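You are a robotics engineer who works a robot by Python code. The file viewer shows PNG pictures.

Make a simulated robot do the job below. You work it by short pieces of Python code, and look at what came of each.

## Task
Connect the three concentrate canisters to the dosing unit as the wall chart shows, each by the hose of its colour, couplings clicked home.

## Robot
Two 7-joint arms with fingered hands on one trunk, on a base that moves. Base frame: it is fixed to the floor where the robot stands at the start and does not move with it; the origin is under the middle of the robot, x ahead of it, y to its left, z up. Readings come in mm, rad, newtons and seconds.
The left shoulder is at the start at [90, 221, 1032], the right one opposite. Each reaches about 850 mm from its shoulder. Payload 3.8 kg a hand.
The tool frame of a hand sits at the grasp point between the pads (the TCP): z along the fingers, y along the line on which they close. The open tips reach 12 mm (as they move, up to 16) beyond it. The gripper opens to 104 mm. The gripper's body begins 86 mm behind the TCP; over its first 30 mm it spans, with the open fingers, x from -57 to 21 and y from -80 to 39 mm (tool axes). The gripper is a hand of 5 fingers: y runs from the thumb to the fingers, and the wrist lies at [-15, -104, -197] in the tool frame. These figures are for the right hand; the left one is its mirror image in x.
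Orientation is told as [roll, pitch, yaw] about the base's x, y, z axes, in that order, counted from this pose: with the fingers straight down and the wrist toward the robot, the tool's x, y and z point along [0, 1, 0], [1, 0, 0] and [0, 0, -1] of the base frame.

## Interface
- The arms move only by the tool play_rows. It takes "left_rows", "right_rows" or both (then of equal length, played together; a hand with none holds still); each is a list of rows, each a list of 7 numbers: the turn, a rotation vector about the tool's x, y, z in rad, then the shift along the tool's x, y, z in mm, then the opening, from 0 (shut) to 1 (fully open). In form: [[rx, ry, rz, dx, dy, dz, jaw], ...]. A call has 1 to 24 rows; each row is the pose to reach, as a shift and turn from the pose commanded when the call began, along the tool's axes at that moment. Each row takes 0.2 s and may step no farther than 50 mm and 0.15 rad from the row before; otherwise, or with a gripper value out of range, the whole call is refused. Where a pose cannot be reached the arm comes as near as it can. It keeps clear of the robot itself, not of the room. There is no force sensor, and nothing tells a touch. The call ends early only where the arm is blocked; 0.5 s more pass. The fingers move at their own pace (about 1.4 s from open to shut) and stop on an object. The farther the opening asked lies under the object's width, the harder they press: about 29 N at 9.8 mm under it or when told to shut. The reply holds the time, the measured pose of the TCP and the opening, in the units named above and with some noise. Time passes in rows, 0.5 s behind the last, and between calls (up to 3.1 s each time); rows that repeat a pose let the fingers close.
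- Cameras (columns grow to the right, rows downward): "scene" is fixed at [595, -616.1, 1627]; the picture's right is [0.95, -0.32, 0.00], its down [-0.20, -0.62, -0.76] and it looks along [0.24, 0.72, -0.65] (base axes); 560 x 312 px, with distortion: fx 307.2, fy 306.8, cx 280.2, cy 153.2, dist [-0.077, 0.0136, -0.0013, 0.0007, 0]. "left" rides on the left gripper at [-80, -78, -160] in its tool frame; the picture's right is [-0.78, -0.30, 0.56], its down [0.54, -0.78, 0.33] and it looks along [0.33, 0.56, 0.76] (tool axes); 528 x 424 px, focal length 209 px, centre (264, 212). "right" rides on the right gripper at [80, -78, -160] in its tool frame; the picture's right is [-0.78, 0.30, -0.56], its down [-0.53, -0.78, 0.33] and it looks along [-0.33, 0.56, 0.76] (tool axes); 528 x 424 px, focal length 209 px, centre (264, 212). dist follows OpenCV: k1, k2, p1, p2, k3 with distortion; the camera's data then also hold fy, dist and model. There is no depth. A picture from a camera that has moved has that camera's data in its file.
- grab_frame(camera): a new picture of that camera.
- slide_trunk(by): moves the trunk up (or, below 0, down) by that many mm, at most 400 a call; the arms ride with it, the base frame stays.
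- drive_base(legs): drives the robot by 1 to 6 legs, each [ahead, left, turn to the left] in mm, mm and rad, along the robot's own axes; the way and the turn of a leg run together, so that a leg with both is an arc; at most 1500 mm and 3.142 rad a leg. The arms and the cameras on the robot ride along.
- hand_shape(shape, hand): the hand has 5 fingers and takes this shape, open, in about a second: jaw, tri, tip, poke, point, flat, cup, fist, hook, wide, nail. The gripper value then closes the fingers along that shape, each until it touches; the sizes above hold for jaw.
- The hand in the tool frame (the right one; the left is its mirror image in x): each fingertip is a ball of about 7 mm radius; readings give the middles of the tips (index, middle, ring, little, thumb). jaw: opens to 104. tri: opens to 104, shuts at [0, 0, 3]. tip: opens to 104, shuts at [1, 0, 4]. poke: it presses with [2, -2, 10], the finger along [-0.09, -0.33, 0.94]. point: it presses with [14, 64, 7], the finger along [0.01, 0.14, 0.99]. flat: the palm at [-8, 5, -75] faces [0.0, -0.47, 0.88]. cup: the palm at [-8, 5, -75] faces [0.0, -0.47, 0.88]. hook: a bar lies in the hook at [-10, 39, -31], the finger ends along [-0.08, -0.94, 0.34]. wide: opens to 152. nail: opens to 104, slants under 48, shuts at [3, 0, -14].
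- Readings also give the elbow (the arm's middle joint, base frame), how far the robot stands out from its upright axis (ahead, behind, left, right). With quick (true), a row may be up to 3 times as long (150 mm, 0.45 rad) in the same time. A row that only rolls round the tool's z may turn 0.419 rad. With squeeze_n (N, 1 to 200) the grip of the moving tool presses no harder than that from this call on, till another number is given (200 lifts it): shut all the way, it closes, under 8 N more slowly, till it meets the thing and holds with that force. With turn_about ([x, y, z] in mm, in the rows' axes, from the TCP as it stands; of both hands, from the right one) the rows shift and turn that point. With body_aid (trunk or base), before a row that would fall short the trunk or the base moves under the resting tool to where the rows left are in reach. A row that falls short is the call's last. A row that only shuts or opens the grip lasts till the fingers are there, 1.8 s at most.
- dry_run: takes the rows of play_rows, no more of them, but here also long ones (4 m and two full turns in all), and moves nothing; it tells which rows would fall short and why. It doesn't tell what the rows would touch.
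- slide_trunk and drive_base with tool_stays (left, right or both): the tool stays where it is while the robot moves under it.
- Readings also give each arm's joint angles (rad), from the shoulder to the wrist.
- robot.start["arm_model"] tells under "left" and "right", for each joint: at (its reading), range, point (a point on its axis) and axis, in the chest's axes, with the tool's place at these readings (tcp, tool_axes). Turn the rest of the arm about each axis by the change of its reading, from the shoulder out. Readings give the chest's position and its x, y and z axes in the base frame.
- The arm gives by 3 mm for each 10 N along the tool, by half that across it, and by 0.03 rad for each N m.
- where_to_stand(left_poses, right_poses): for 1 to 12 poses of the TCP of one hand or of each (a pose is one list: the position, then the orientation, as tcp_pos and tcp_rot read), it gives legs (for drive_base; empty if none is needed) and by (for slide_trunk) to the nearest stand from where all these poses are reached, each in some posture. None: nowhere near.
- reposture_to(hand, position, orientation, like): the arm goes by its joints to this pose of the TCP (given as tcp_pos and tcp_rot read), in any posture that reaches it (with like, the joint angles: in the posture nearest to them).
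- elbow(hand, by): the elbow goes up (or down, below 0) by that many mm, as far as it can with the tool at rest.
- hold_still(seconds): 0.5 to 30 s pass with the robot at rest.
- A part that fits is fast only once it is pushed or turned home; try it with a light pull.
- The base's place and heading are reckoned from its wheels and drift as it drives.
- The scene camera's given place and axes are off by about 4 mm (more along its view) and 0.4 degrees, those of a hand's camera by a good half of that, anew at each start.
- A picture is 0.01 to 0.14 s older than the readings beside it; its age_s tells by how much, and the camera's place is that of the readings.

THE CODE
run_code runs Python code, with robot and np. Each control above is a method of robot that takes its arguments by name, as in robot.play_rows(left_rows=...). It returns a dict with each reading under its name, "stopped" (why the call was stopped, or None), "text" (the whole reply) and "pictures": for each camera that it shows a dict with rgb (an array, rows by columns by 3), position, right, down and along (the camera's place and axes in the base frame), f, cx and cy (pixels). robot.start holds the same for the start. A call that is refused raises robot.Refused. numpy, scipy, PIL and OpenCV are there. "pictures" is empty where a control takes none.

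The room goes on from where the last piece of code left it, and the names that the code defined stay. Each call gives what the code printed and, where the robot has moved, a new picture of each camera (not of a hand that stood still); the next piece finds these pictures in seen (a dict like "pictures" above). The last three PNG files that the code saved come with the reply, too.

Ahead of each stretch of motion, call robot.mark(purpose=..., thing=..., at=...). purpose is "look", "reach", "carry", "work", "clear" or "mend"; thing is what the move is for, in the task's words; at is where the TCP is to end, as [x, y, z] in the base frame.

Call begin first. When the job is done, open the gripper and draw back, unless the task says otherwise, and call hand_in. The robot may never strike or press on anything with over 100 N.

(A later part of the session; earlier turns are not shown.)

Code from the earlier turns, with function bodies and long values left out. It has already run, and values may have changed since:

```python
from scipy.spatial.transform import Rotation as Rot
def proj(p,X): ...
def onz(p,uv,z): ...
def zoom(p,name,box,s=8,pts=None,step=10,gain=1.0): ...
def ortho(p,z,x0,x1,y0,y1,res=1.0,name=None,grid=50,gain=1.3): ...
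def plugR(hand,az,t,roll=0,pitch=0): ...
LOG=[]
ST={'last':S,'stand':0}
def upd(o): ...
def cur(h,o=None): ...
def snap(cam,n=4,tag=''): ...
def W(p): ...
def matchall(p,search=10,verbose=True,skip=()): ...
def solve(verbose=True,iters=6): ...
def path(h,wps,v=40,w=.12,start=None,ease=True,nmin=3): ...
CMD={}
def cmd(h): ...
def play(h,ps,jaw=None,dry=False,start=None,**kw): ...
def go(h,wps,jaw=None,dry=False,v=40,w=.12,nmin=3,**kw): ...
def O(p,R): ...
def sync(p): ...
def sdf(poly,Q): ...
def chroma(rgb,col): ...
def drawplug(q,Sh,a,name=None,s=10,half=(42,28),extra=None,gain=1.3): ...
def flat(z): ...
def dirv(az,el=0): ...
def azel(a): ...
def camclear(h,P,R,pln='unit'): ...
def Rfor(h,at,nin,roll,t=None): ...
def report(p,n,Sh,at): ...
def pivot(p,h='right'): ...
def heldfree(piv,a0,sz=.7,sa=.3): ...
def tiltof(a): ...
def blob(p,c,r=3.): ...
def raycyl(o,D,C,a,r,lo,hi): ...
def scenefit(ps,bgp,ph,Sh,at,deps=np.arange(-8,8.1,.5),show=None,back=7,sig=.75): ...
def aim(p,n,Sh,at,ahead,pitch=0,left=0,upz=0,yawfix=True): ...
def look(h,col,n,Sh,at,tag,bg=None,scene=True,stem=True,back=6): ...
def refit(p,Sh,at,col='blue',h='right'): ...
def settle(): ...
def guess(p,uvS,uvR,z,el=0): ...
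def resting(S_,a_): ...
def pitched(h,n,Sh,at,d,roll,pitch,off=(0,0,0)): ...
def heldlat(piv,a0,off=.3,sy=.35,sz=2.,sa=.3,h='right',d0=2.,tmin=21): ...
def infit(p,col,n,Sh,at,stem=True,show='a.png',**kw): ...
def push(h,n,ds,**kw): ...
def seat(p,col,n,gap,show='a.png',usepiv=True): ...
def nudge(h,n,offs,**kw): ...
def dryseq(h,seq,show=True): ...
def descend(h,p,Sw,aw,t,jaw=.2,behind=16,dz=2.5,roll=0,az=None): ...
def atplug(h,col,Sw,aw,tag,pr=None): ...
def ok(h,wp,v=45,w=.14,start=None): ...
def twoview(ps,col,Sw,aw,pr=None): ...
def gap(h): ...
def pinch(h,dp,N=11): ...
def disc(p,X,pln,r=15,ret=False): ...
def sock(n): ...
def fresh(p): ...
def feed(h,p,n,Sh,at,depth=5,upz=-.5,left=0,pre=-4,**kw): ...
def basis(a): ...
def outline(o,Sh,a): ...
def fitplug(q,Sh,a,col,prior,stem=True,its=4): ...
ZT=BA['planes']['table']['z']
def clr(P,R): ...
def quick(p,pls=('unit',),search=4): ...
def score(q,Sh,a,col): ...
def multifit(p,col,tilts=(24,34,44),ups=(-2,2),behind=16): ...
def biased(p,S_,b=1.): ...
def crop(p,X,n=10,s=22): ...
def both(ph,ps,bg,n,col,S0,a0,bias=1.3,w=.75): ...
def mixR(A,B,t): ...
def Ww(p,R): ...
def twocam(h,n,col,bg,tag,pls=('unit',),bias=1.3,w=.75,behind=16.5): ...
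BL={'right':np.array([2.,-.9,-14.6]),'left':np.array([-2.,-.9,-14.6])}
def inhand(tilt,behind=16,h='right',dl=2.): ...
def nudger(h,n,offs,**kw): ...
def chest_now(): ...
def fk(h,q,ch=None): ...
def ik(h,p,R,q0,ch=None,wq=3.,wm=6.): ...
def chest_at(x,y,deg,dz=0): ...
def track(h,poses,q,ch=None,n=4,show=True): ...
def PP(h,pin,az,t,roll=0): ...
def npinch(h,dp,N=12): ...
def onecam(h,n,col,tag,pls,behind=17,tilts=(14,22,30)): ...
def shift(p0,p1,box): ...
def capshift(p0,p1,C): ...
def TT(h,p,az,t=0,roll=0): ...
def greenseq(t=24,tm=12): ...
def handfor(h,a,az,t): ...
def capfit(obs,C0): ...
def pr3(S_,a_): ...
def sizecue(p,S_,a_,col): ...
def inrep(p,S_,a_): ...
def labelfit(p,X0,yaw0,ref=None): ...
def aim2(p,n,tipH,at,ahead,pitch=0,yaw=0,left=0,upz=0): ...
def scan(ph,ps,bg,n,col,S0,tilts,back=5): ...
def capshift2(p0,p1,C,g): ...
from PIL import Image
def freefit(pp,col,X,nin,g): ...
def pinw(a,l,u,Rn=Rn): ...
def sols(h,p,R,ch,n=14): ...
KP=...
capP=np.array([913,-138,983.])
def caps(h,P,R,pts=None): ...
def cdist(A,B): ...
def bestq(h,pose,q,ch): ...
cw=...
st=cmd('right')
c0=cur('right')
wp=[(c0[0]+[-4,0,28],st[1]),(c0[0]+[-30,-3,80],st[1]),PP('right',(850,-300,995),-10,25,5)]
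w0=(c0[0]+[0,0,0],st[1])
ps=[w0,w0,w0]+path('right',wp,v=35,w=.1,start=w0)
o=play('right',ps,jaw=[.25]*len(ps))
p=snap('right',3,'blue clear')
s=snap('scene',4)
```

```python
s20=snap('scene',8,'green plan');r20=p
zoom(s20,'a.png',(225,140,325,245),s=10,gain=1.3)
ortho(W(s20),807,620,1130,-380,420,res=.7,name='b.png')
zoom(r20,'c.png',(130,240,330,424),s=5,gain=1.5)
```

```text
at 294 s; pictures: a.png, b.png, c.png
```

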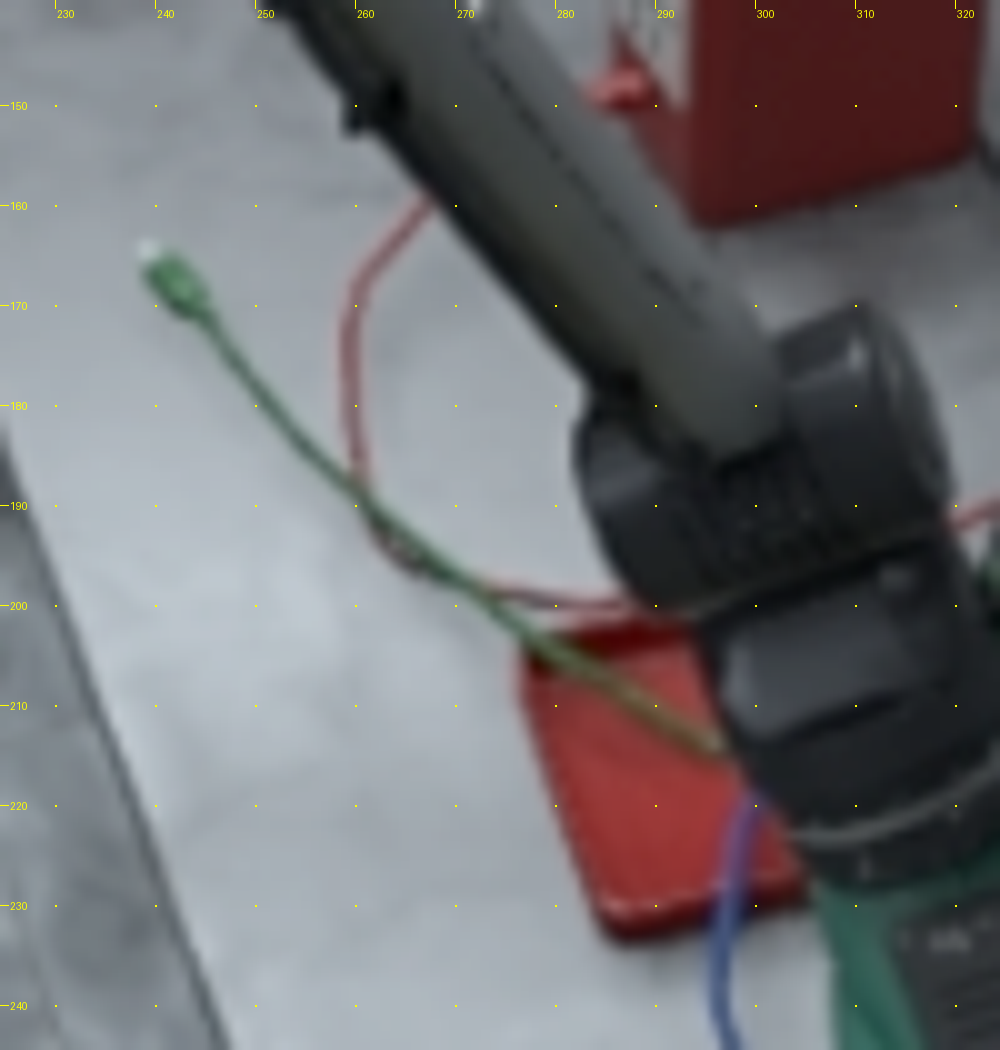

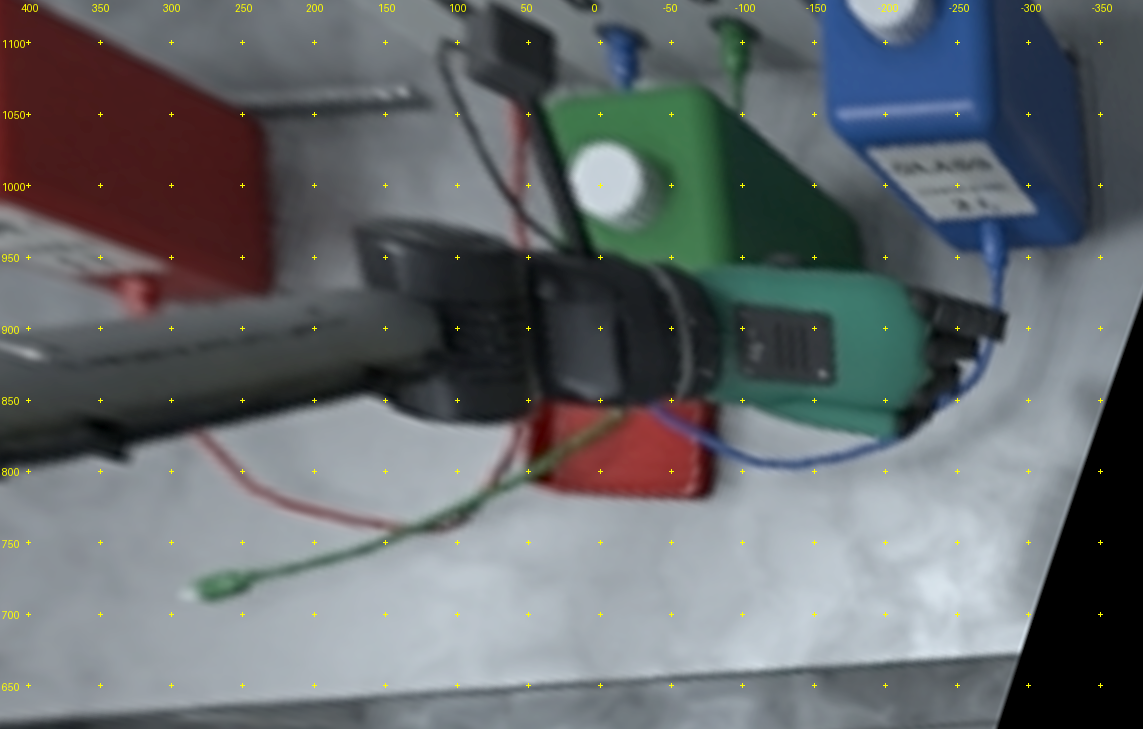

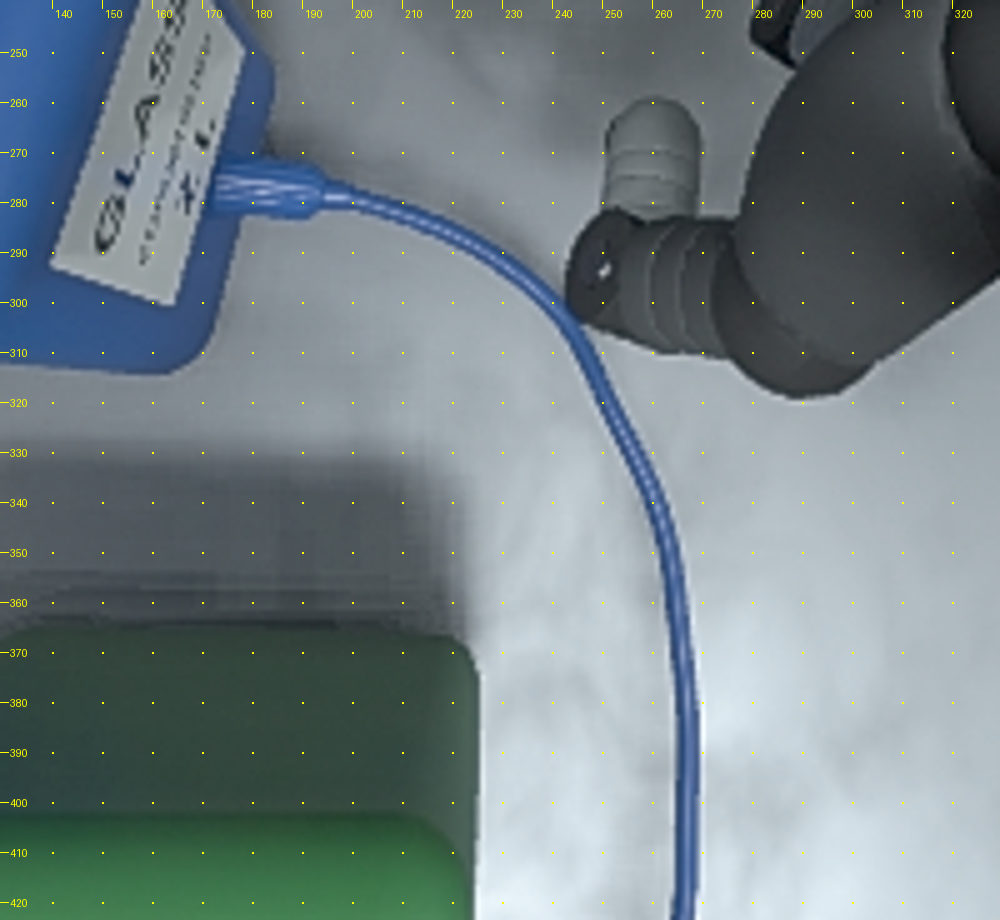

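```python
s0=[x for x in LOG if x['cam']=='scene'][0];print(s0['i'],s0['tag'])
A=ortho(W(s0),822,740,960,-140,120,res=.4,grid=20);B=ortho(W(s20),822,740,960,-140,120,res=.4,grid=20)
Image.fromarray(np.hstack([np.array(A),np.array(B)])).save('a.png')
# blue hose height: intersect hand-camera rays with scene trace
def trace(p,col,box,axis):
    x0,y0,x1,y1=box;c=chroma(p['rgb'][y0:y1,x0:x1],col);out=[]
    if axis=='row':
        for r_ in range(c.shape[0]):
            k=c[r_].argmax();w=np.clip(c[r_,max(k-4,0):k+5]-c[r_].max()*.4,0,None);out.append([x0+(w*np.arange(max(k-4,0),max(k-4,0)+len(w))).sum()/w.sum(),y0+r_])
    return np.array(out)
tr_=trace(r20,'blue',(240,320,280,424),'row')[::15];ts_=trace(s20,'blue',(290,220,312,262),'row')
for uv in tr_:
    zs=np.arange(800,880,.5);X_=np.array([onz(W(r20),uv,z) for z in zs]);U=proj(W(s20),X_)
    d=np.linalg.norm(U[:,None]-ts_[None],axis=2).min(1);print(uv,X_[d.argmin()],d.min().round(2))
Sg,ag=guess(s20,(240.2,165.8),(244,170),808);print(Sg,azel(ag))
```

```text
0 start
[251.19 320.  ] [ 837.36 -251.78  871.  ] 18.78
[258.65 335.  ] [ 823.85 -236.51  860.  ] 11.48
[263.53 350.  ] [ 813.65 -220.57  850.5 ] 5.14
[265.52 365.  ] [ 806.87 -203.82  839.5 ] 0.21
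[267.08 380.  ] [ 802.71 -188.7   839.5 ] 0.35
[267.36 395.  ] [ 800.16 -173.94  838.5 ] 0.09
[267.13 410.  ] [ 798.33 -159.76  837.5 ] 0.35
[715.33 278.96 808.  ] [107.36   0.  ]
at 294 s; pictures: a.png
```

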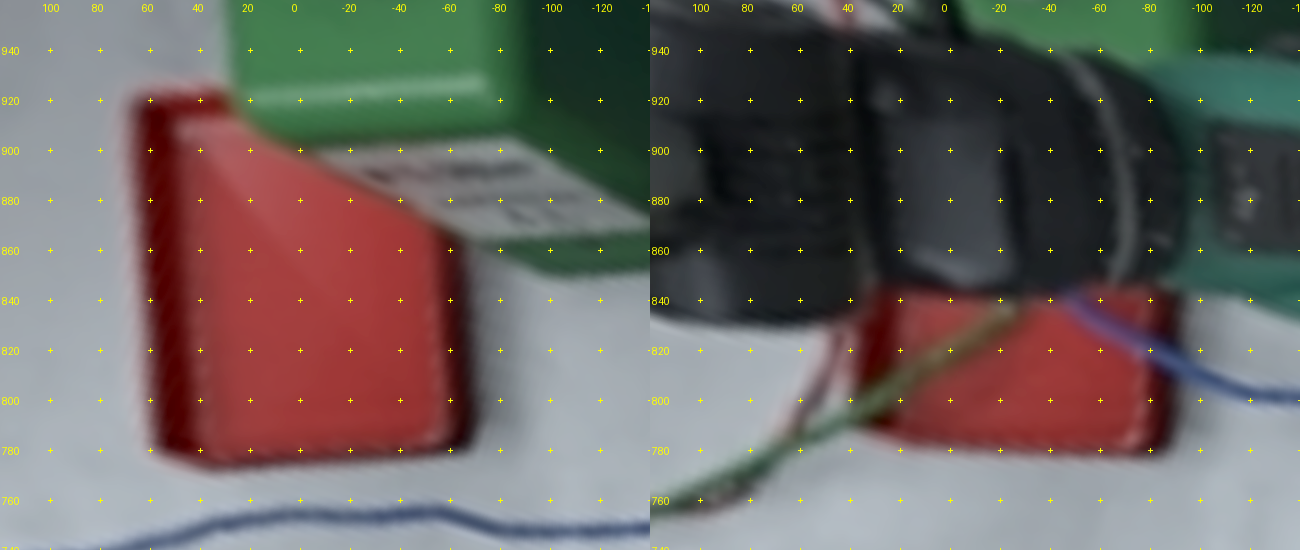

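```python
def jline(h,qa,qb,ch=None,n=10):
    for t in np.linspace(0,1,n+1):
        P,R,pts=fk(h,qa+(qb-qa)*t,ch);x=R[:,0]*(1 if h=='right' else -1);a=R@np.array([np.cos(.35),0,np.sin(.35)])
        print('%.1f'%t,'pinch',(P+R@BL[h]).round(),'plug azel',azel(a).round(),'roll %.0f'%np.degrees(np.arcsin(R[2,1])),'cam',(P+R@[80,-78,-160]).round(),'wrist',pts[5].round(),'elbow',pts[3].round())
qn=np.array(ST['last']['right_joint angles'])
for dz in(0,70):
    ch=chest_at(288,127,37.4,dz);print('dz',dz)
    qh,e,mg=bestq('right',PP('right',(720,263,900),105,27),np.array([.8,.96,-1.7,1.85,-.08,-1.,2.3]),ch);print(qh.round(2),e,mg.round(2))
    qp,e,mg=ik('right',*PP('right',(720,263,809),105,27),qh,ch);print(qp.round(2),e,mg.round(2))
    jline('right',qn,qh,ch,8)
    qa,e,mg=ik('right',*PP('right',(700,215,880),120,22),qp,ch);print(qa.round(2),e,mg.round(2))
    qb,e,mg=bestq('right',PP('right',(635,0,890),215,22),np.array([.8,1.4,-1.7,1.8,-1.,.9,1.6]),ch);print(qb.round(2),e,mg.round(2))
    jline('right',qa,qb,ch,8)
```

```text
dz 0
[ 0.94  1.18 -1.48  2.25  0.24 -0.98  2.02] 0.07790937864955842 [2.02 1.38 1.08 0.26 2.62 1.03 0.98]
[ 0.8   1.06 -1.54  2.02 -0.   -0.86  2.15] 0.00039370955231429874 [1.95 1.46 1.03 0.5  2.86 1.15 0.85]
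0.0 pinch [ 849. -302.  995.] plug azel [-10.   5.] roll -5 cam [ 868. -242. 1166.] wrist [ 773. -198. 1162.] elbow [ 597. -177. 1439.]
0.1 pinch [ 826. -229.  925.] plug azel [-37.  -0.] roll -35 cam [ 826. -268. 1103.] wrist [ 757. -190. 1121.] elbow [ 595. -216. 1406.]
0.2 pinch [ 817. -142.  886.] plug azel [-61. -19.] roll -50 cam [ 774. -250. 1027.] wrist [ 743. -166. 1082.] elbow [ 596. -244. 1366.]
0.4 pinch [815. -56. 871.] plug azel [-87. -45.] roll -37 cam [ 723. -184.  962.] wrist [ 732. -128. 1051.] elbow [ 602. -261. 1323.]
0.5 pinch [814.  22. 870.] plug azel [-138.  -63.] roll -12 cam [680. -85. 932.] wrist [ 720.  -79. 1029.] elbow [ 613. -265. 1278.]
0.6 pinch [808.  94. 876.] plug azel [161. -52.] roll 9 cam [654.  23. 941.] wrist [ 708.  -24. 1019.] elbow [ 627. -258. 1237.]
0.8 pinch [793. 158. 884.] plug azel [135. -28.] roll 20 cam [643. 118. 979.] wrist [ 692.   34. 1021.] elbow [ 646. -238. 1200.]
0.9 pinch [764. 216. 892.] plug azel [120.  -7.] roll 15 cam [ 643.  192. 1026.] wrist [ 672.   90. 1034.] elbow [ 666. -209. 1172.]
1.0 pinch [720. 263. 900.] plug azel [105.   7.] roll -0 cam [ 645.  246. 1065.] wrist [ 645.  142. 1055.] elbow [ 686. -170. 1153.]
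[ 0.93  1.36 -1.55  2.29  0.27 -0.73  1.75] 0.02027062389710092 [2.04 1.21 1.02 0.22 2.59 1.28 1.26]
[ 0.92  1.69 -1.5   2.06 -0.99  1.12  1.76] 8.828266175214346e-13 [2.05 0.88 1.07 0.45 1.87 0.89 1.24]
0.0 pinch [700. 215. 880.] plug azel [120.   2.] roll -0 cam [ 624.  192. 1044.] wrist [ 652.   90. 1043.] elbow [ 667. -209. 1179.]
0.1 pinch [708. 230. 901.] plug azel [130.   5.] roll 9 cam [ 624.  173. 1052.] wrist [ 668.   78. 1041.] elbow [ 662. -217. 1187.]
0.2 pinch [704. 235. 918.] plug azel [141.   6.] roll 16 cam [ 621.  148. 1055.] wrist [ 684.   64. 1040.] elbow [ 657. -225. 1194.]
0.4 pinch [691. 228. 927.] plug azel [153.   4.] roll 21 cam [ 619.  118. 1053.] wrist [ 699.   50. 1040.] elbow [ 652. -233. 1202.]
0.5 pinch [674. 208. 927.] plug azel [166.   0.] roll 23 cam [ 620.   84. 1049.] wrist [ 713.   34. 1040.] elbow [ 646. -240. 1210.]
0.6 pinch [657. 175. 920.] plug azel [179.  -3.] roll 21 cam [ 625.   45. 1044.] wrist [ 727.   18. 1042.] elbow [ 640. -246. 1218.]
0.8 pinch [643. 128. 907.] plug azel [-168.   -4.] roll 16 cam [ 634.    5. 1042.] wrist [ 740.    1. 1045.] elbow [ 633. -253. 1226.]
0.9 pinch [635.  69. 896.] plug azel [-156.   -3.] roll 8 cam [ 648.  -35. 1045.] wrist [ 752.  -18. 1048.] elbow [ 626. -259. 1234.]
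1.0 pinch [635.   0. 890.] plug azel [-145.    2.] roll 0 cam [ 665.  -73. 1054.] wrist [ 763.  -37. 1053.] elbow [ 619. -264. 1242.]
dz 70
[ 0.93  1.09 -1.64  2.08  0.05 -0.88  2.17] 4.0093686043272046e-13 [2.04 1.48 0.93 0.44 2.82 1.12 0.83]
[ 0.78  0.93 -1.65  1.79 -0.17 -0.77  2.33] 0.0011965042878567596 [1.93 1.33 0.91 0.72 2.69 1.24 0.68]
0.0 pinch [ 849. -302. 1065.] plug azel [-10.   5.] roll -5 cam [ 868. -242. 1236.] wrist [ 773. -198. 1232.] elbow [ 597. -177. 1509.]
0.1 pinch [ 825. -244.  992.] plug azel [-38.   1.] roll -34 cam [ 825. -278. 1171.] wrist [ 757. -198. 1186.] elbow [ 596. -217. 1473.]
0.2 pinch [ 812. -169.  942.] plug azel [-64. -17.] roll -49 cam [ 771. -268. 1089.] wrist [ 743. -181. 1141.] elbow [ 599. -246. 1430.]
0.4 pinch [806. -89. 912.] plug azel [-91. -41.] roll -38 cam [ 716. -208. 1016.] wrist [ 731. -147. 1101.] elbow [ 605. -262. 1382.]
0.5 pinch [801.  -9. 896.] plug azel [-139.  -57.] roll -15 cam [ 672. -111.  975.] wrist [ 720.  -99. 1069.] elbow [ 617. -265. 1334.]
0.6 pinch [793.  69. 891.] plug azel [167. -49.] roll 6 cam [646.  -1. 972.] wrist [ 707.  -42. 1048.] elbow [ 632. -253. 1289.]
0.8 pinch [778. 142. 891.] plug azel [140. -27.] roll 16 cam [637. 100. 998.] wrist [ 691.   20. 1039.] elbow [ 650. -229. 1251.]
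0.9 pinch [754. 208. 895.] plug azel [122.  -7.] roll 12 cam [ 640.  183. 1034.] wrist [ 671.   83. 1042.] elbow [ 670. -194. 1221.]
1.0 pinch [720. 263. 900.] plug azel [105.   7.] roll 0 cam [ 645.  246. 1065.] wrist [ 645.  141. 1055.] elbow [ 688. -150. 1202.]
[ 0.94  1.23 -1.73  2.11  0.02 -0.66  1.95] 0.0006771364828733746 [2.03 1.34 0.84 0.4  2.84 1.35 1.05]
[ 0.86  1.53 -1.59  1.9  -1.01  1.01  1.67] 8.823974283890252e-13 [2.01 1.03 0.97 0.61 1.86 1.   1.33]
0.0 pinch [700. 215. 880.] plug azel [120.   2.] roll 0 cam [ 624.  192. 1044.] wrist [ 652.   90. 1043.] elbow [ 678. -184. 1224.]
0.1 pinch [699. 223. 892.] plug azel [131.   4.] roll 5 cam [ 621.  172. 1048.] wrist [ 668.   78. 1041.] elbow [ 674. -192. 1230.]
0.2 pinch [692. 221. 901.] plug azel [143.   4.] roll 10 cam [ 618.  146. 1049.] wrist [ 683.   64. 1040.] elbow [ 670. -201. 1236.]
0.4 pinch [681. 210. 905.] plug azel [155.   2.] roll 13 cam [ 617.  116. 1048.] wrist [ 698.   49. 1040.] elbow [ 666. -209. 1243.]
0.5 pinch [667. 188. 905.] plug azel [167.   0.] roll 14 cam [ 618.   82. 1045.] wrist [ 712.   33. 1040.] elbow [ 661. -216. 1249.]
0.6 pinch [653. 155. 901.] plug azel [179.  -2.] roll 13 cam [ 624.   44. 1042.] wrist [ 726.   17. 1042.] elbow [ 657. -224. 1256.]
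0.8 pinch [643. 112. 895.] plug azel [-168.   -3.] roll 10 cam [ 634.    5. 1042.] wrist [ 739.   -0. 1045.] elbow [ 652. -231. 1263.]
0.9 pinch [636.  60. 890.] plug azel [-156.   -2.] roll 5 cam [ 647.  -35. 1045.] wrist [ 751.  -18. 1048.] elbow [ 647. -237. 1271.]
1.0 pinch [635.   0. 890.] plug azel [-145.    2.] roll 0 cam [ 665.  -73. 1054.] wrist [ 763.  -37. 1053.] elbow [ 642. -243. 1279.]
at 294 s; pictures: none, as the robot has not moved
```

```python
robot.mark(purpose='reach',thing='green hose, free coupling',at=[720,263,795])
o=upd(robot.slide_trunk(by=60));CMD.clear();print(o['right_tcp_pos'],o['chest position'],o['right_joint angles'])
def WP(h,pin,az,t,roll=0): return O(*PP(h,pin,az,t,roll))
cw=[WP('right',(770,-245,1010),-45,22),WP('right',(690,-140,960),-95,22),WP('right',(650,0,925),-145,22)]
print(ok('right',cw,v=50,w=.14))
thru=[WP('right',(655,110,925),192,19,-10),WP('right',(675,190,925),167,20,-14),WP('right',(700,235,915),135,24,-7),WP('right',(720,263,890),105,27)]
for sg in(1,-1,0):
    thru=[WP('right',(655,110,925),192,19,10*sg),WP('right',(675,190,925),167,20,14*sg),WP('right',(700,235,915),135,24,7*sg),WP('right',(720,263,890),105,27)]
    print(sg,thru[1][1][2,1],ok('right',cw+thru+[WP('right',(720,263,809),105,27)],v=80,w=.25))
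```

```text
[853.1, -301.1, 1039.0] [267.6, 113.8, 1298.5] [0.113, 2.328, -1.068, 2.012, -1.922, 0.801, -0.164]
19 every row is in reach
True
21 right hand would fall short: row 19, 20, 21 (row 19: joint 5 at its end (1 is at the shoulder); short by 17.0 mm and 0.157 rad; another posture of the arm reaches the last pose; with body_aid the robo
1 -0.2419218955996677 False
21 right hand would fall short: row 15, 16, 17, 18, 19, 20, 21 (row 15: joint 3, 5 at its end (1 is at the shoulder); short by 6.0 mm and 1.466 rad; another posture of the arm reaches the last pose; with
-1 0.2419218955996677 False
20 right hand would fall short: row 14, 15, 16, 17, 18, 19, 20 (row 14: joint 3, 5 at its end (1 is at the shoulder); short by 7.0 mm and 1.431 rad; another posture of the arm reaches the last pose; with
0 0.0 False
at 295 s; pictures: scene, right, left
```

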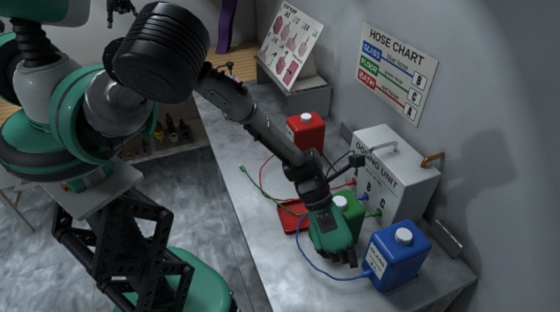

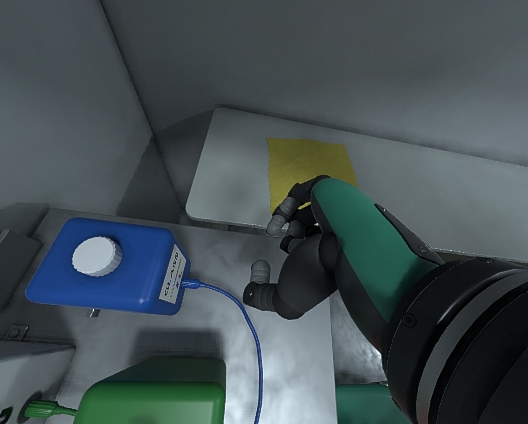

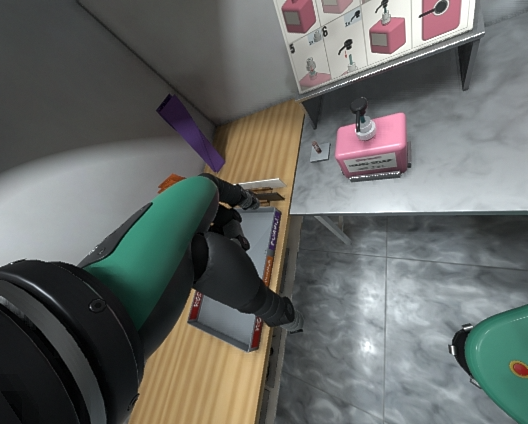

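```python
s21=snap('scene',10,'green plan2')
pr=flat(ZT+7.5)
Sg,ag,E=fitplug(W(s21),Sg,dirv(102),'green',pr,stem=False,its=5);print(Sg,azel(ag))
drawplug(W(s21),Sg,ag,'a.png',s=30,half=(14,12),extra=E,gain=1.3)
for az,t_,ro in((105,33,0),(112,27,0),(112,33,0),(105,27,6),(118,27,0),(112,30,5)):
    thru=[WP('right',(655,110,925),192,22,10),WP('right',(675,190,925),167,24,14),WP('right',(700,235,915),138,t_,9),WP('right',(720,263,890),az,t_,ro)]
    print(az,t_,ro,end=' ');ok('right',cw+thru+[WP('right',(720,263,809),az,t_,ro)],v=80,w=.25)
```

```text
[717.34 270.15 808.08] [114.21  -0.  ]
105 33 0 21 right hand would fall short: row 14, 19, 20 (row 14: joint 7 at its end (1 is at the shoulder); short by 1.0 mm and 0.087 rad; another posture of the arm reaches the last pose; with body_aid the robot
112 27 0 20 right hand would fall short: row 18, 19, 20 (row 18: joint 5 at its end (1 is at the shoulder); short by 4.0 mm and 0.035 rad; another posture of the arm reaches the last pose; with body_aid the robot
112 33 0 20 every row is in reach
105 27 6 21 right hand would fall short: row 19, 20, 21 (row 19: joint 5 at its end (1 is at the shoulder); short by 3.0 mm and 0.035 rad; another posture of the arm reaches the last pose; with body_aid the robot
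118 27 0 20 right hand would fall short: row 14 (row 14: joint 7 at its end (1 is at the shoulder); short by 2.0 mm and 0.07 rad; another posture of the arm reaches the last pose; with body_aid the robot looks fo
112 30 5 20 every row is in reach
at 295 s; pictures: scene, a.png
```

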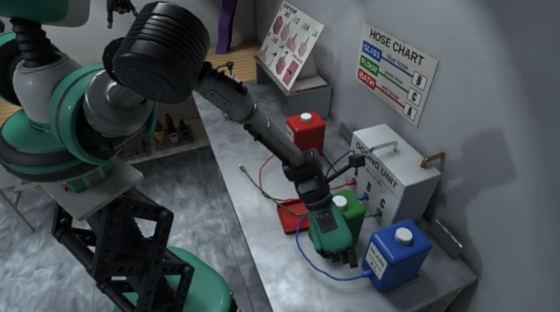

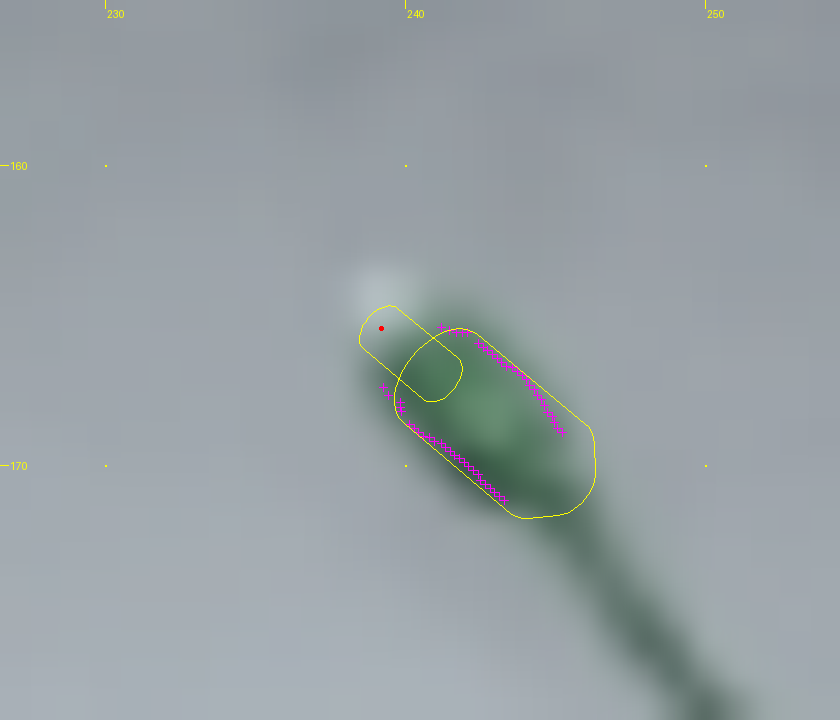

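```python
o=go('right',cw,jaw=.24,v=48,w=.14)
qn=np.array(o['right_joint angles']);print(qn,o['chest position'])
ch=chest_now()
Ph=WP('right',(720,260,885),106,27)
for q0 in([.9,1.1,-1.65,2.05,.05,-.88,2.17],[.7,1.3,-1.5,2.05,-.3,-.7,2.4]):
    qh,e,mg=ik('right',*Ph,np.array(q0),ch);print(qh.round(2),e,mg.round(2));jline('right',qn,qh,ch,8)
    qp,e,mg=ik('right',*WP('right',(720,260,809),106,27),qh,ch);print('pick',qp.round(2),e,mg.round(2))
p=snap('right',2,'on way');matchall(p,6,False,skip=('red',));solve(False,iters=3)
```

```text
right at [650.3   6.8 911.9] err [1.07 1.96 1.19] rot err mrad [-7.8   0.63 -2.66] w 25.1 elbow [628.6, -252.3, 1272.8]
[-0.05  1.54 -0.56  1.91 -1.02  1.15  1.76] [267.2, 114.8, 1301.3]
[ 0.9   1.06 -1.64  2.01  0.06 -0.83  2.15] 6.283081112729456e-05 [2.05 1.46 0.93 0.5  2.8  1.17 0.86]
0.0 pinch [653.   8. 926.] plug azel [-145.    2.] roll -0 cam [ 683.  -64. 1090.] wrist [ 782.  -27. 1089.] elbow [ 630. -253. 1274.]
0.1 pinch [653.  78. 922.] plug azel [-159.   -1.] roll 8 cam [ 663.  -24. 1073.] wrist [ 768.  -13. 1073.] elbow [ 630. -250. 1256.]
0.2 pinch [662. 140. 926.] plug azel [-175.   -0.] roll 15 cam [ 649.   22. 1064.] wrist [ 753.    5. 1060.] elbow [ 632. -244. 1239.]
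0.4 pinch [676. 192. 933.] plug azel [171.   3.] roll 19 cam [ 641.   69. 1062.] wrist [ 737.   28. 1050.] elbow [ 636. -234. 1223.]
0.5 pinch [693. 231. 936.] plug azel [157.   8.] roll 20 cam [ 638.  115. 1065.] wrist [ 720.   52. 1043.] elbow [ 643. -221. 1210.]
0.6 pinch [708. 259. 932.] plug azel [143.  13.] roll 17 cam [ 639.  157. 1067.] wrist [ 703.   77. 1039.] elbow [ 651. -205. 1200.]
0.8 pinch [717. 274. 920.] plug azel [130.  14.] roll 11 cam [ 642.  194. 1066.] wrist [ 685.  102. 1037.] elbow [ 661. -187. 1193.]
0.9 pinch [722. 277. 904.] plug azel [117.  13.] roll 5 cam [ 645.  225. 1060.] wrist [ 667.  124. 1038.] elbow [ 671. -168. 1190.]
1.0 pinch [721. 267. 885.] plug azel [106.   7.] roll 0 cam [ 646.  248. 1050.] wrist [ 649.  143. 1040.] elbow [ 682. -147. 1191.]
pick [ 0.77  0.92 -1.64  1.77 -0.12 -0.73  2.27] 0.00037676281351913053 [1.93 1.33 0.92 0.74 2.74 1.27 0.73]
[ 0.84  1.06 -1.56  2.01  0.07 -0.83  2.11] 0.0006528851412636466 [1.99 1.46 1.   0.5  2.79 1.17 0.9 ]
0.0 pinch [653.   8. 926.] plug azel [-145.    2.] roll -0 cam [ 683.  -64. 1090.] wrist [ 782.  -27. 1089.] elbow [ 630. -253. 1274.]
0.1 pinch [654.  78. 922.] plug azel [-159.   -1.] roll 8 cam [ 663.  -25. 1072.] wrist [ 768.  -14. 1074.] elbow [ 629. -250. 1256.]
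0.2 pinch [663. 140. 927.] plug azel [-174.   -1.] roll 15 cam [ 649.   21. 1064.] wrist [ 753.    5. 1061.] elbow [ 631. -244. 1239.]
0.4 pinch [679. 191. 933.] plug azel [171.   3.] roll 20 cam [ 641.   68. 1062.] wrist [ 738.   26. 1051.] elbow [ 635. -235. 1223.]
0.5 pinch [696. 230. 936.] plug azel [157.   8.] roll 21 cam [ 639.  113. 1064.] wrist [ 721.   51. 1043.] elbow [ 641. -222. 1209.]
0.6 pinch [711. 257. 933.] plug azel [143.  12.] roll 18 cam [ 640.  155. 1066.] wrist [ 704.   75. 1039.] elbow [ 649. -208. 1198.]
0.8 pinch [721. 272. 921.] plug azel [130.  14.] roll 12 cam [ 643.  192. 1065.] wrist [ 686.  100. 1037.] elbow [ 658. -190. 1190.]
0.9 pinch [724. 276. 904.] plug azel [117.  12.] roll 6 cam [ 646.  224. 1060.] wrist [ 668.  123. 1038.] elbow [ 667. -171. 1186.]
1.0 pinch [721. 267. 885.] plug azel [106.   7.] roll 0 cam [ 646.  248. 1050.] wrist [ 649.  143. 1040.] elbow [ 678. -151. 1185.]
pick [ 0.72  0.93 -1.57  1.77 -0.11 -0.73  2.23] 0.00036798882102955 [1.87 1.33 0.99 0.74 2.75 1.28 0.78]
at 300 s; pictures: scene, right
```

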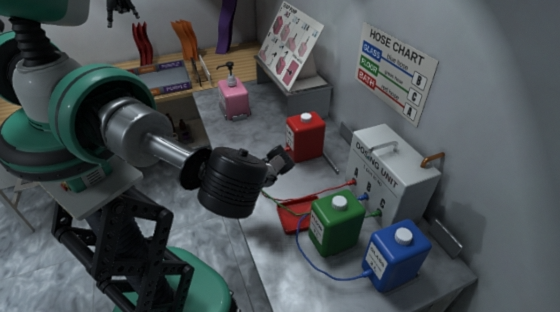

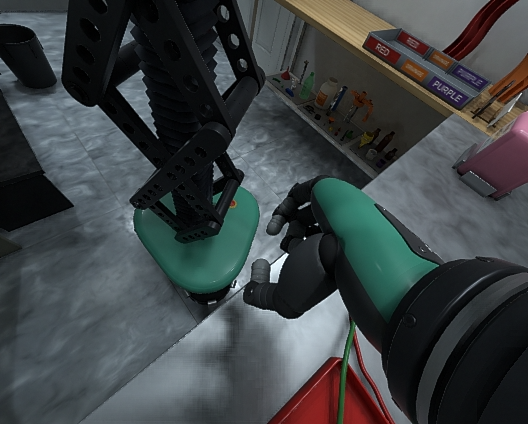

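```python
s22=snap('scene',10,'green can clear')
Xg,yg=labelfit(s22,np.array([848,-142,850.2]),3.3);print(Xg,yg)
Xg,yg=labelfit(s22,Xg,yg);print(Xg,yg)
zoom(s22,'b.png',(295,180,375,265),s=11,gain=1.5,pts=np.array([proj(W(s22),Xg)]))
R0_=np.array([[0,1,0],[1,0,0],[0,0,-1.]])
rpy=lambda R:Rot.from_matrix(R@R0_.T).as_euler('xyz')
print(rpy(cur('right')[1]),ST['last']['right_tcp_rot'])
qh,e,mg=ik('right',*Ph,np.array([.5,1.1,-1.2,2.0,.05,-.85,2.1]),ch);print(qh.round(2),e,mg.round(2))
o=upd(robot.reposture_to(hand='right',position=[float(x) for x in Ph[0]],orientation=[float(x) for x in rpy(Ph[1])],like=[float(x) for x in qh]));CMD.clear()
print(o['text'][:1500])
```

```text
label [ 0.72 -3.38  3.35] 0.9308251936304927
[ 848.72 -145.38  850.2 ] 6.6482908610564575
label [0. 0. 0.] 0.9308251936304927
[ 848.72 -145.38  850.2 ] 6.6482908610564575
[0.39 0.01 2.19] [0.389, 0.006, 2.186]
[ 0.56  1.03 -1.25  2.01  0.09 -0.84  1.94] 0.00018142623804323564 [1.71 1.44 1.31 0.5  2.78 1.16 1.06]
time_s: 302.4
left_tcp_pos: [394.8, 686.6, 1287.6]
left_tcp_rot: [-0.002, -0.006, 0.652]
left_gripper_width: 98.4
left_shape: tip
left_fingertips: [[-1.1, 58.0, 2.1], [9.0, -3.9, -47.3], [25.0, -7.1, -56.2], [36.5, -7.5, -62.9], [0.0, -60.2, 1.9]]
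left_joint angles: [0.218, 1.805, 0.229, 1.969, 1.682, -1.272, 0.457]
left_elbow: [6.7, 544.1, 1377.0]
right_tcp_pos: [720.1, 270.7, 870.8]
right_tcp_rot: [0.472, 0.0, 0.285]
right_gripper_width: 25.1
right_shape: nail
right_fingertips: [[2.3, 20.3, -12.9], [-8.7, -3.1, -47.1], [-25.1, -6.7, -54.5], [-35.6, -7.7, -62.2], [2.0, -19.8, -15.1]]
right_joint angles: [0.579, 1.037, -1.274, 2.012, 0.082, -0.846, 1.953]
right_elbow: [656.6, -164.6, 1156.6]
trunk travel left (down, up): [-371.0, 85.0]
robot x, y, heading: [287.8, 126.7, 0.653]
stands out: [493.0, 370.0, 575.0, 530.0]
chest position: [267.0, 114.8, 1301.0]
chest axes: [[0.7923, 0.6098, -0.0205], [-0.61, 0.7924, -0.0001], [0.0162, 0.0126, 0.9998]]
at 302 s; pictures: scene, right, b.png
```

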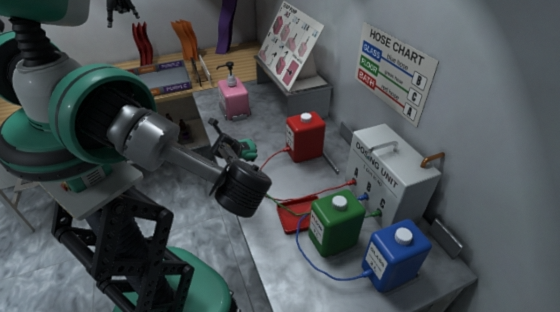

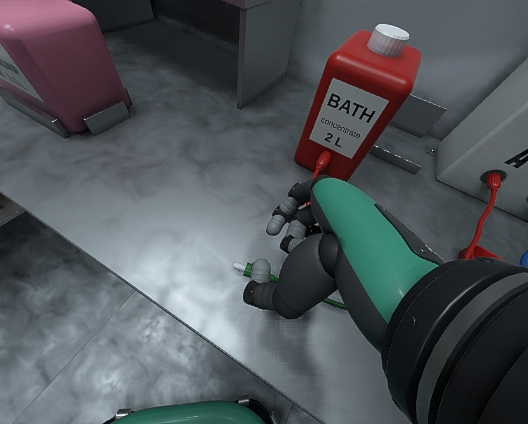

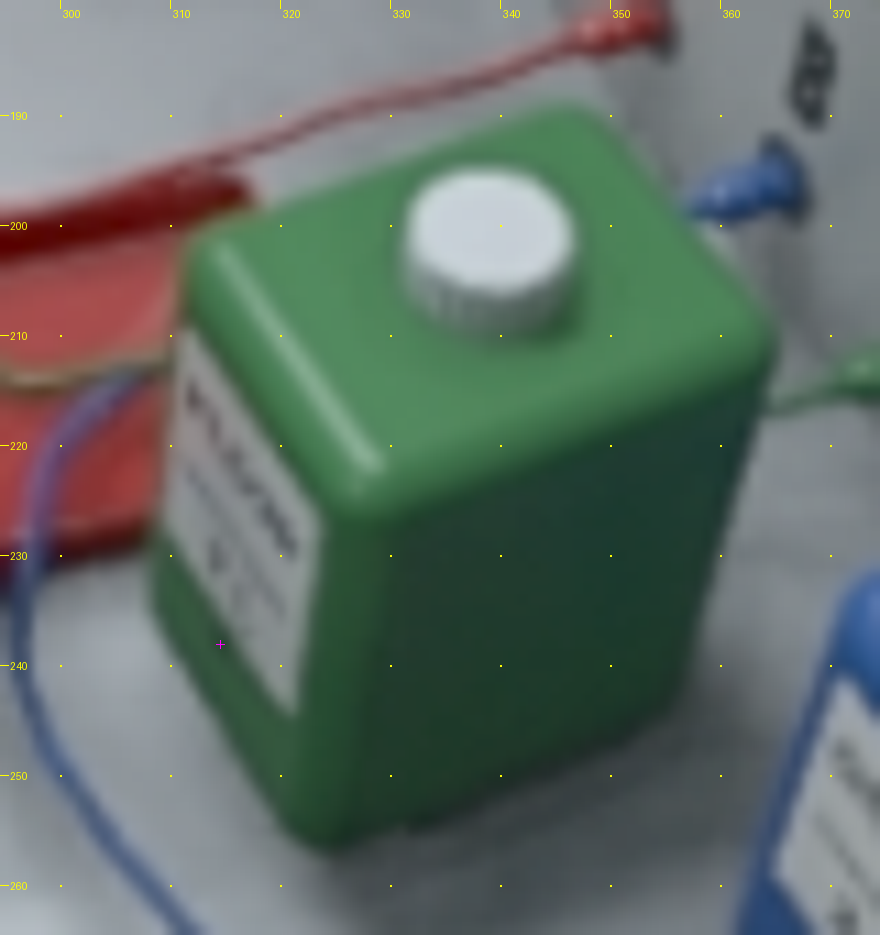

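```python
p=snap('right',3,'hover green end');matchall(p,6,False,skip=('red',));solve(False,iters=3)
Sw,aw=guess(p,(245.5,268.5),(266,276),ZT+7.5);print(Sw,azel(aw))
Sw,aw,E=fitplug(W(p),Sw,dirv(105),'green',flat(ZT+7.5),its=5);print(Sw,azel(aw))
drawplug(W(p),Sw,aw,'a.png',s=12,half=(45,30),extra=E,gain=1.3)
zoom(p,'b.png',(220,230,380,330),s=7,gain=1.3)
```

```text
[716.26 274.46 808.08] [105.68   0.  ]
[716.42 275.14 808.08] [106.39   0.  ]
at 302 s; pictures: a.png, b.png
```

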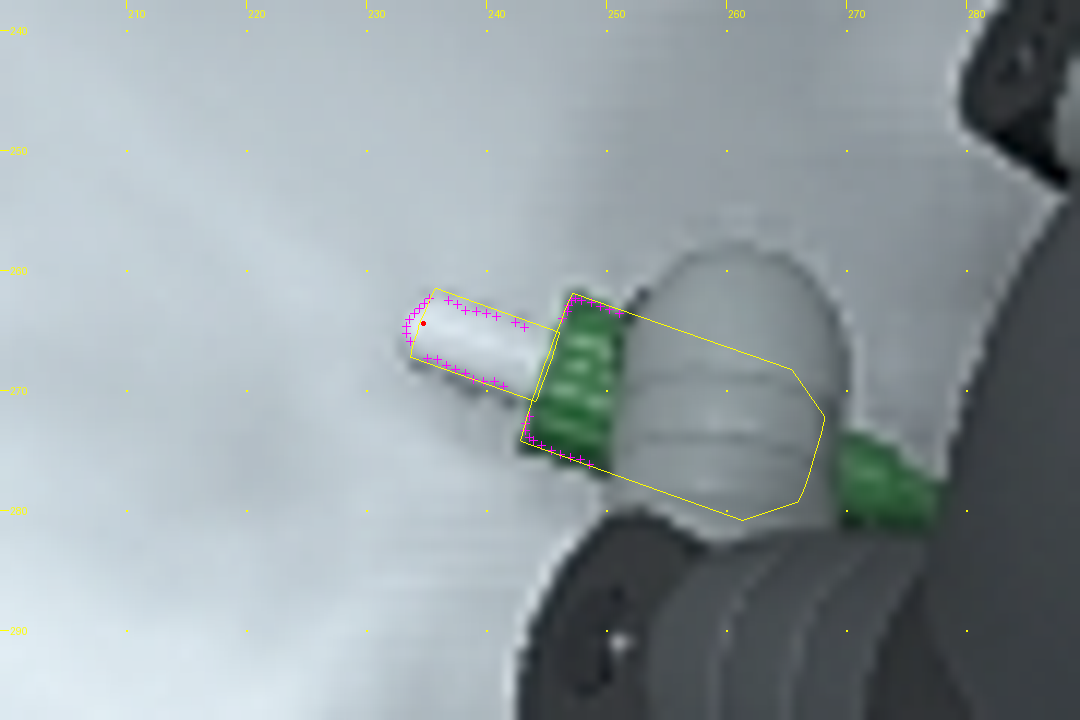

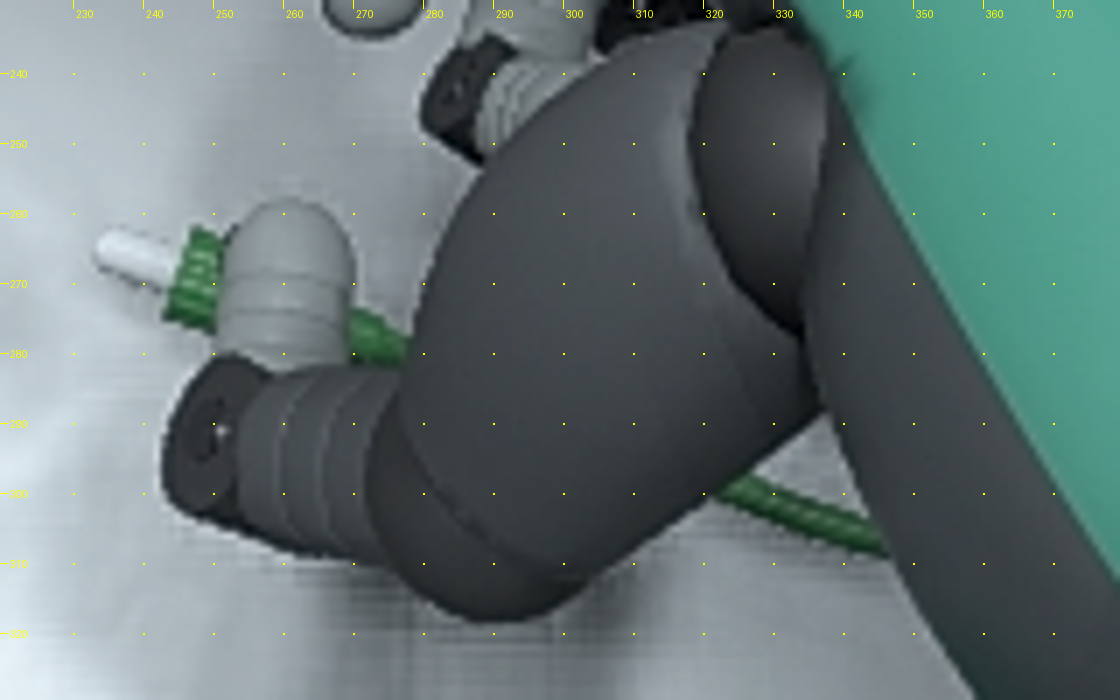

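```python
sync(p)
Rp=plugR('right',104,27);tgt=Sw-17.5*aw-Rp@BL['right']+[0,0,1]
robot.mark(purpose='reach',thing='green hose, free coupling',at=list(tgt))
o=go('right',[O(tgt+[0,0,25],Rp),O(tgt,Rp)],v=22,w=.08)
p,Sw2,aw2=atplug('right','green',Sw,aw,'at green end');print(o['right_joint angles'])
```

```text
right at [722.3 269.1 795.5] err [ 0.36 -0.93  0.33] rot err mrad [-0.95 -1.28  4.72] w 25.1 elbow [641.7, -145.5, 1122.4]
plug [716.15 275.53 808.08] [106.6   0. ] pinch behind 17.2 left -1.6 up 1.2 tilt,yaw [27.  -2.4] [2.3, 20.3, -12.9] [2.0, -19.8, -15.1]
[0.494, 0.909, -1.299, 1.785, -0.096, -0.747, 2.068]
at 304 s; pictures: scene, right, a.png
```

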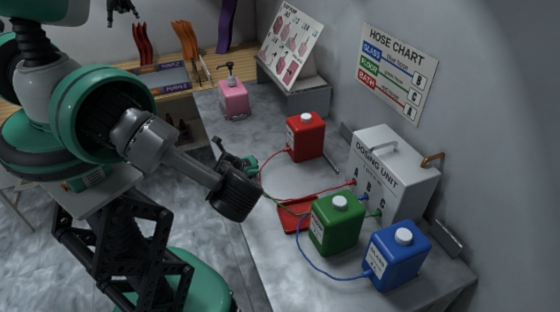

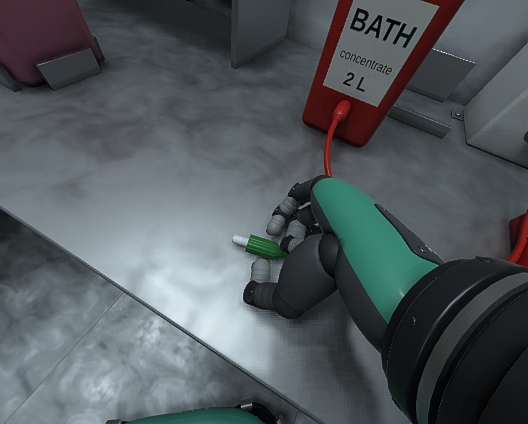

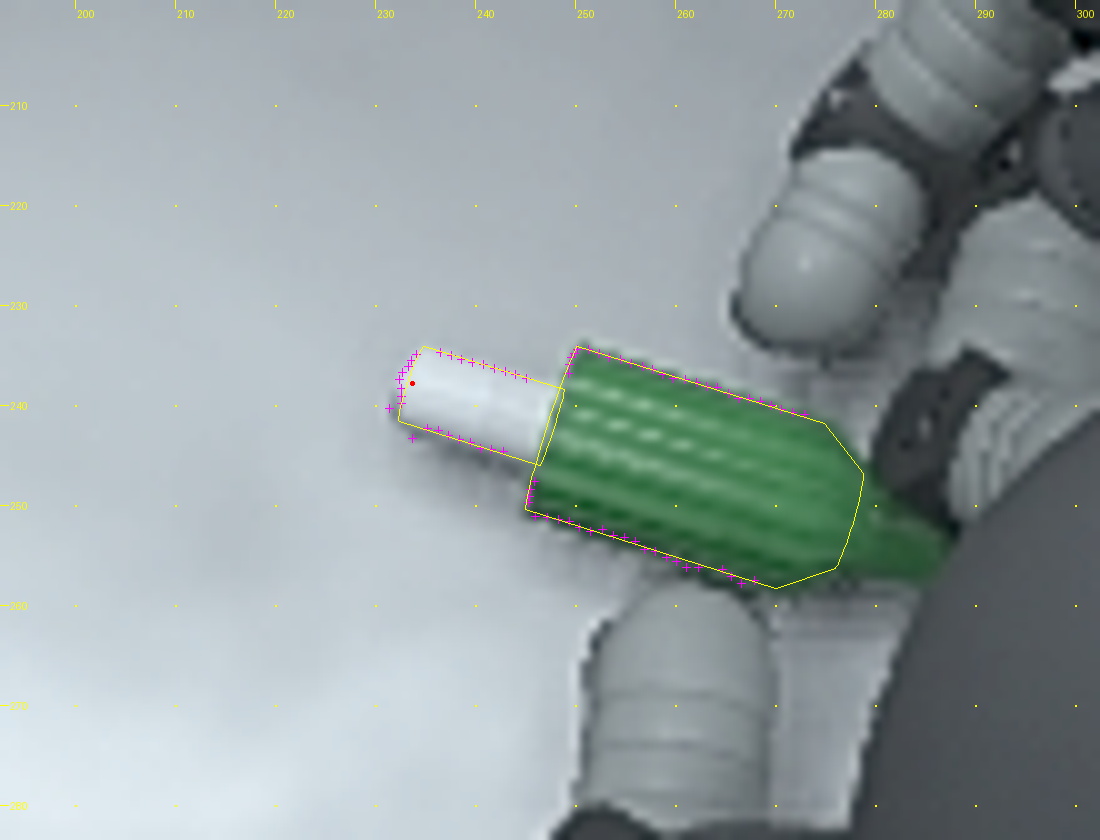

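```python
lw=np.cross([0,0,1.],aw2)
npinch('right',lw*.8-aw2*.5,12)
p,Sw3,aw3=atplug('right','green',Sw2,aw2,'pinch green end')
```

```text
right at [722.5 269.4 796.3] err [1.18 0.08 1.13] rot err mrad [-0.95 -1.28  4.72] w 11.1 elbow [641.4, -148.9, 1122.9]
gap 25.0
plug [716.28 276.4  808.08] [106.09   0.  ] pinch behind 17.9 left 0.4 up 3.2 tilt,yaw [26.9 -1.9] [3.7, 12.0, -14.5] [3.3, -13.0, -16.4]
at 306 s; pictures: scene, right, a.png
```

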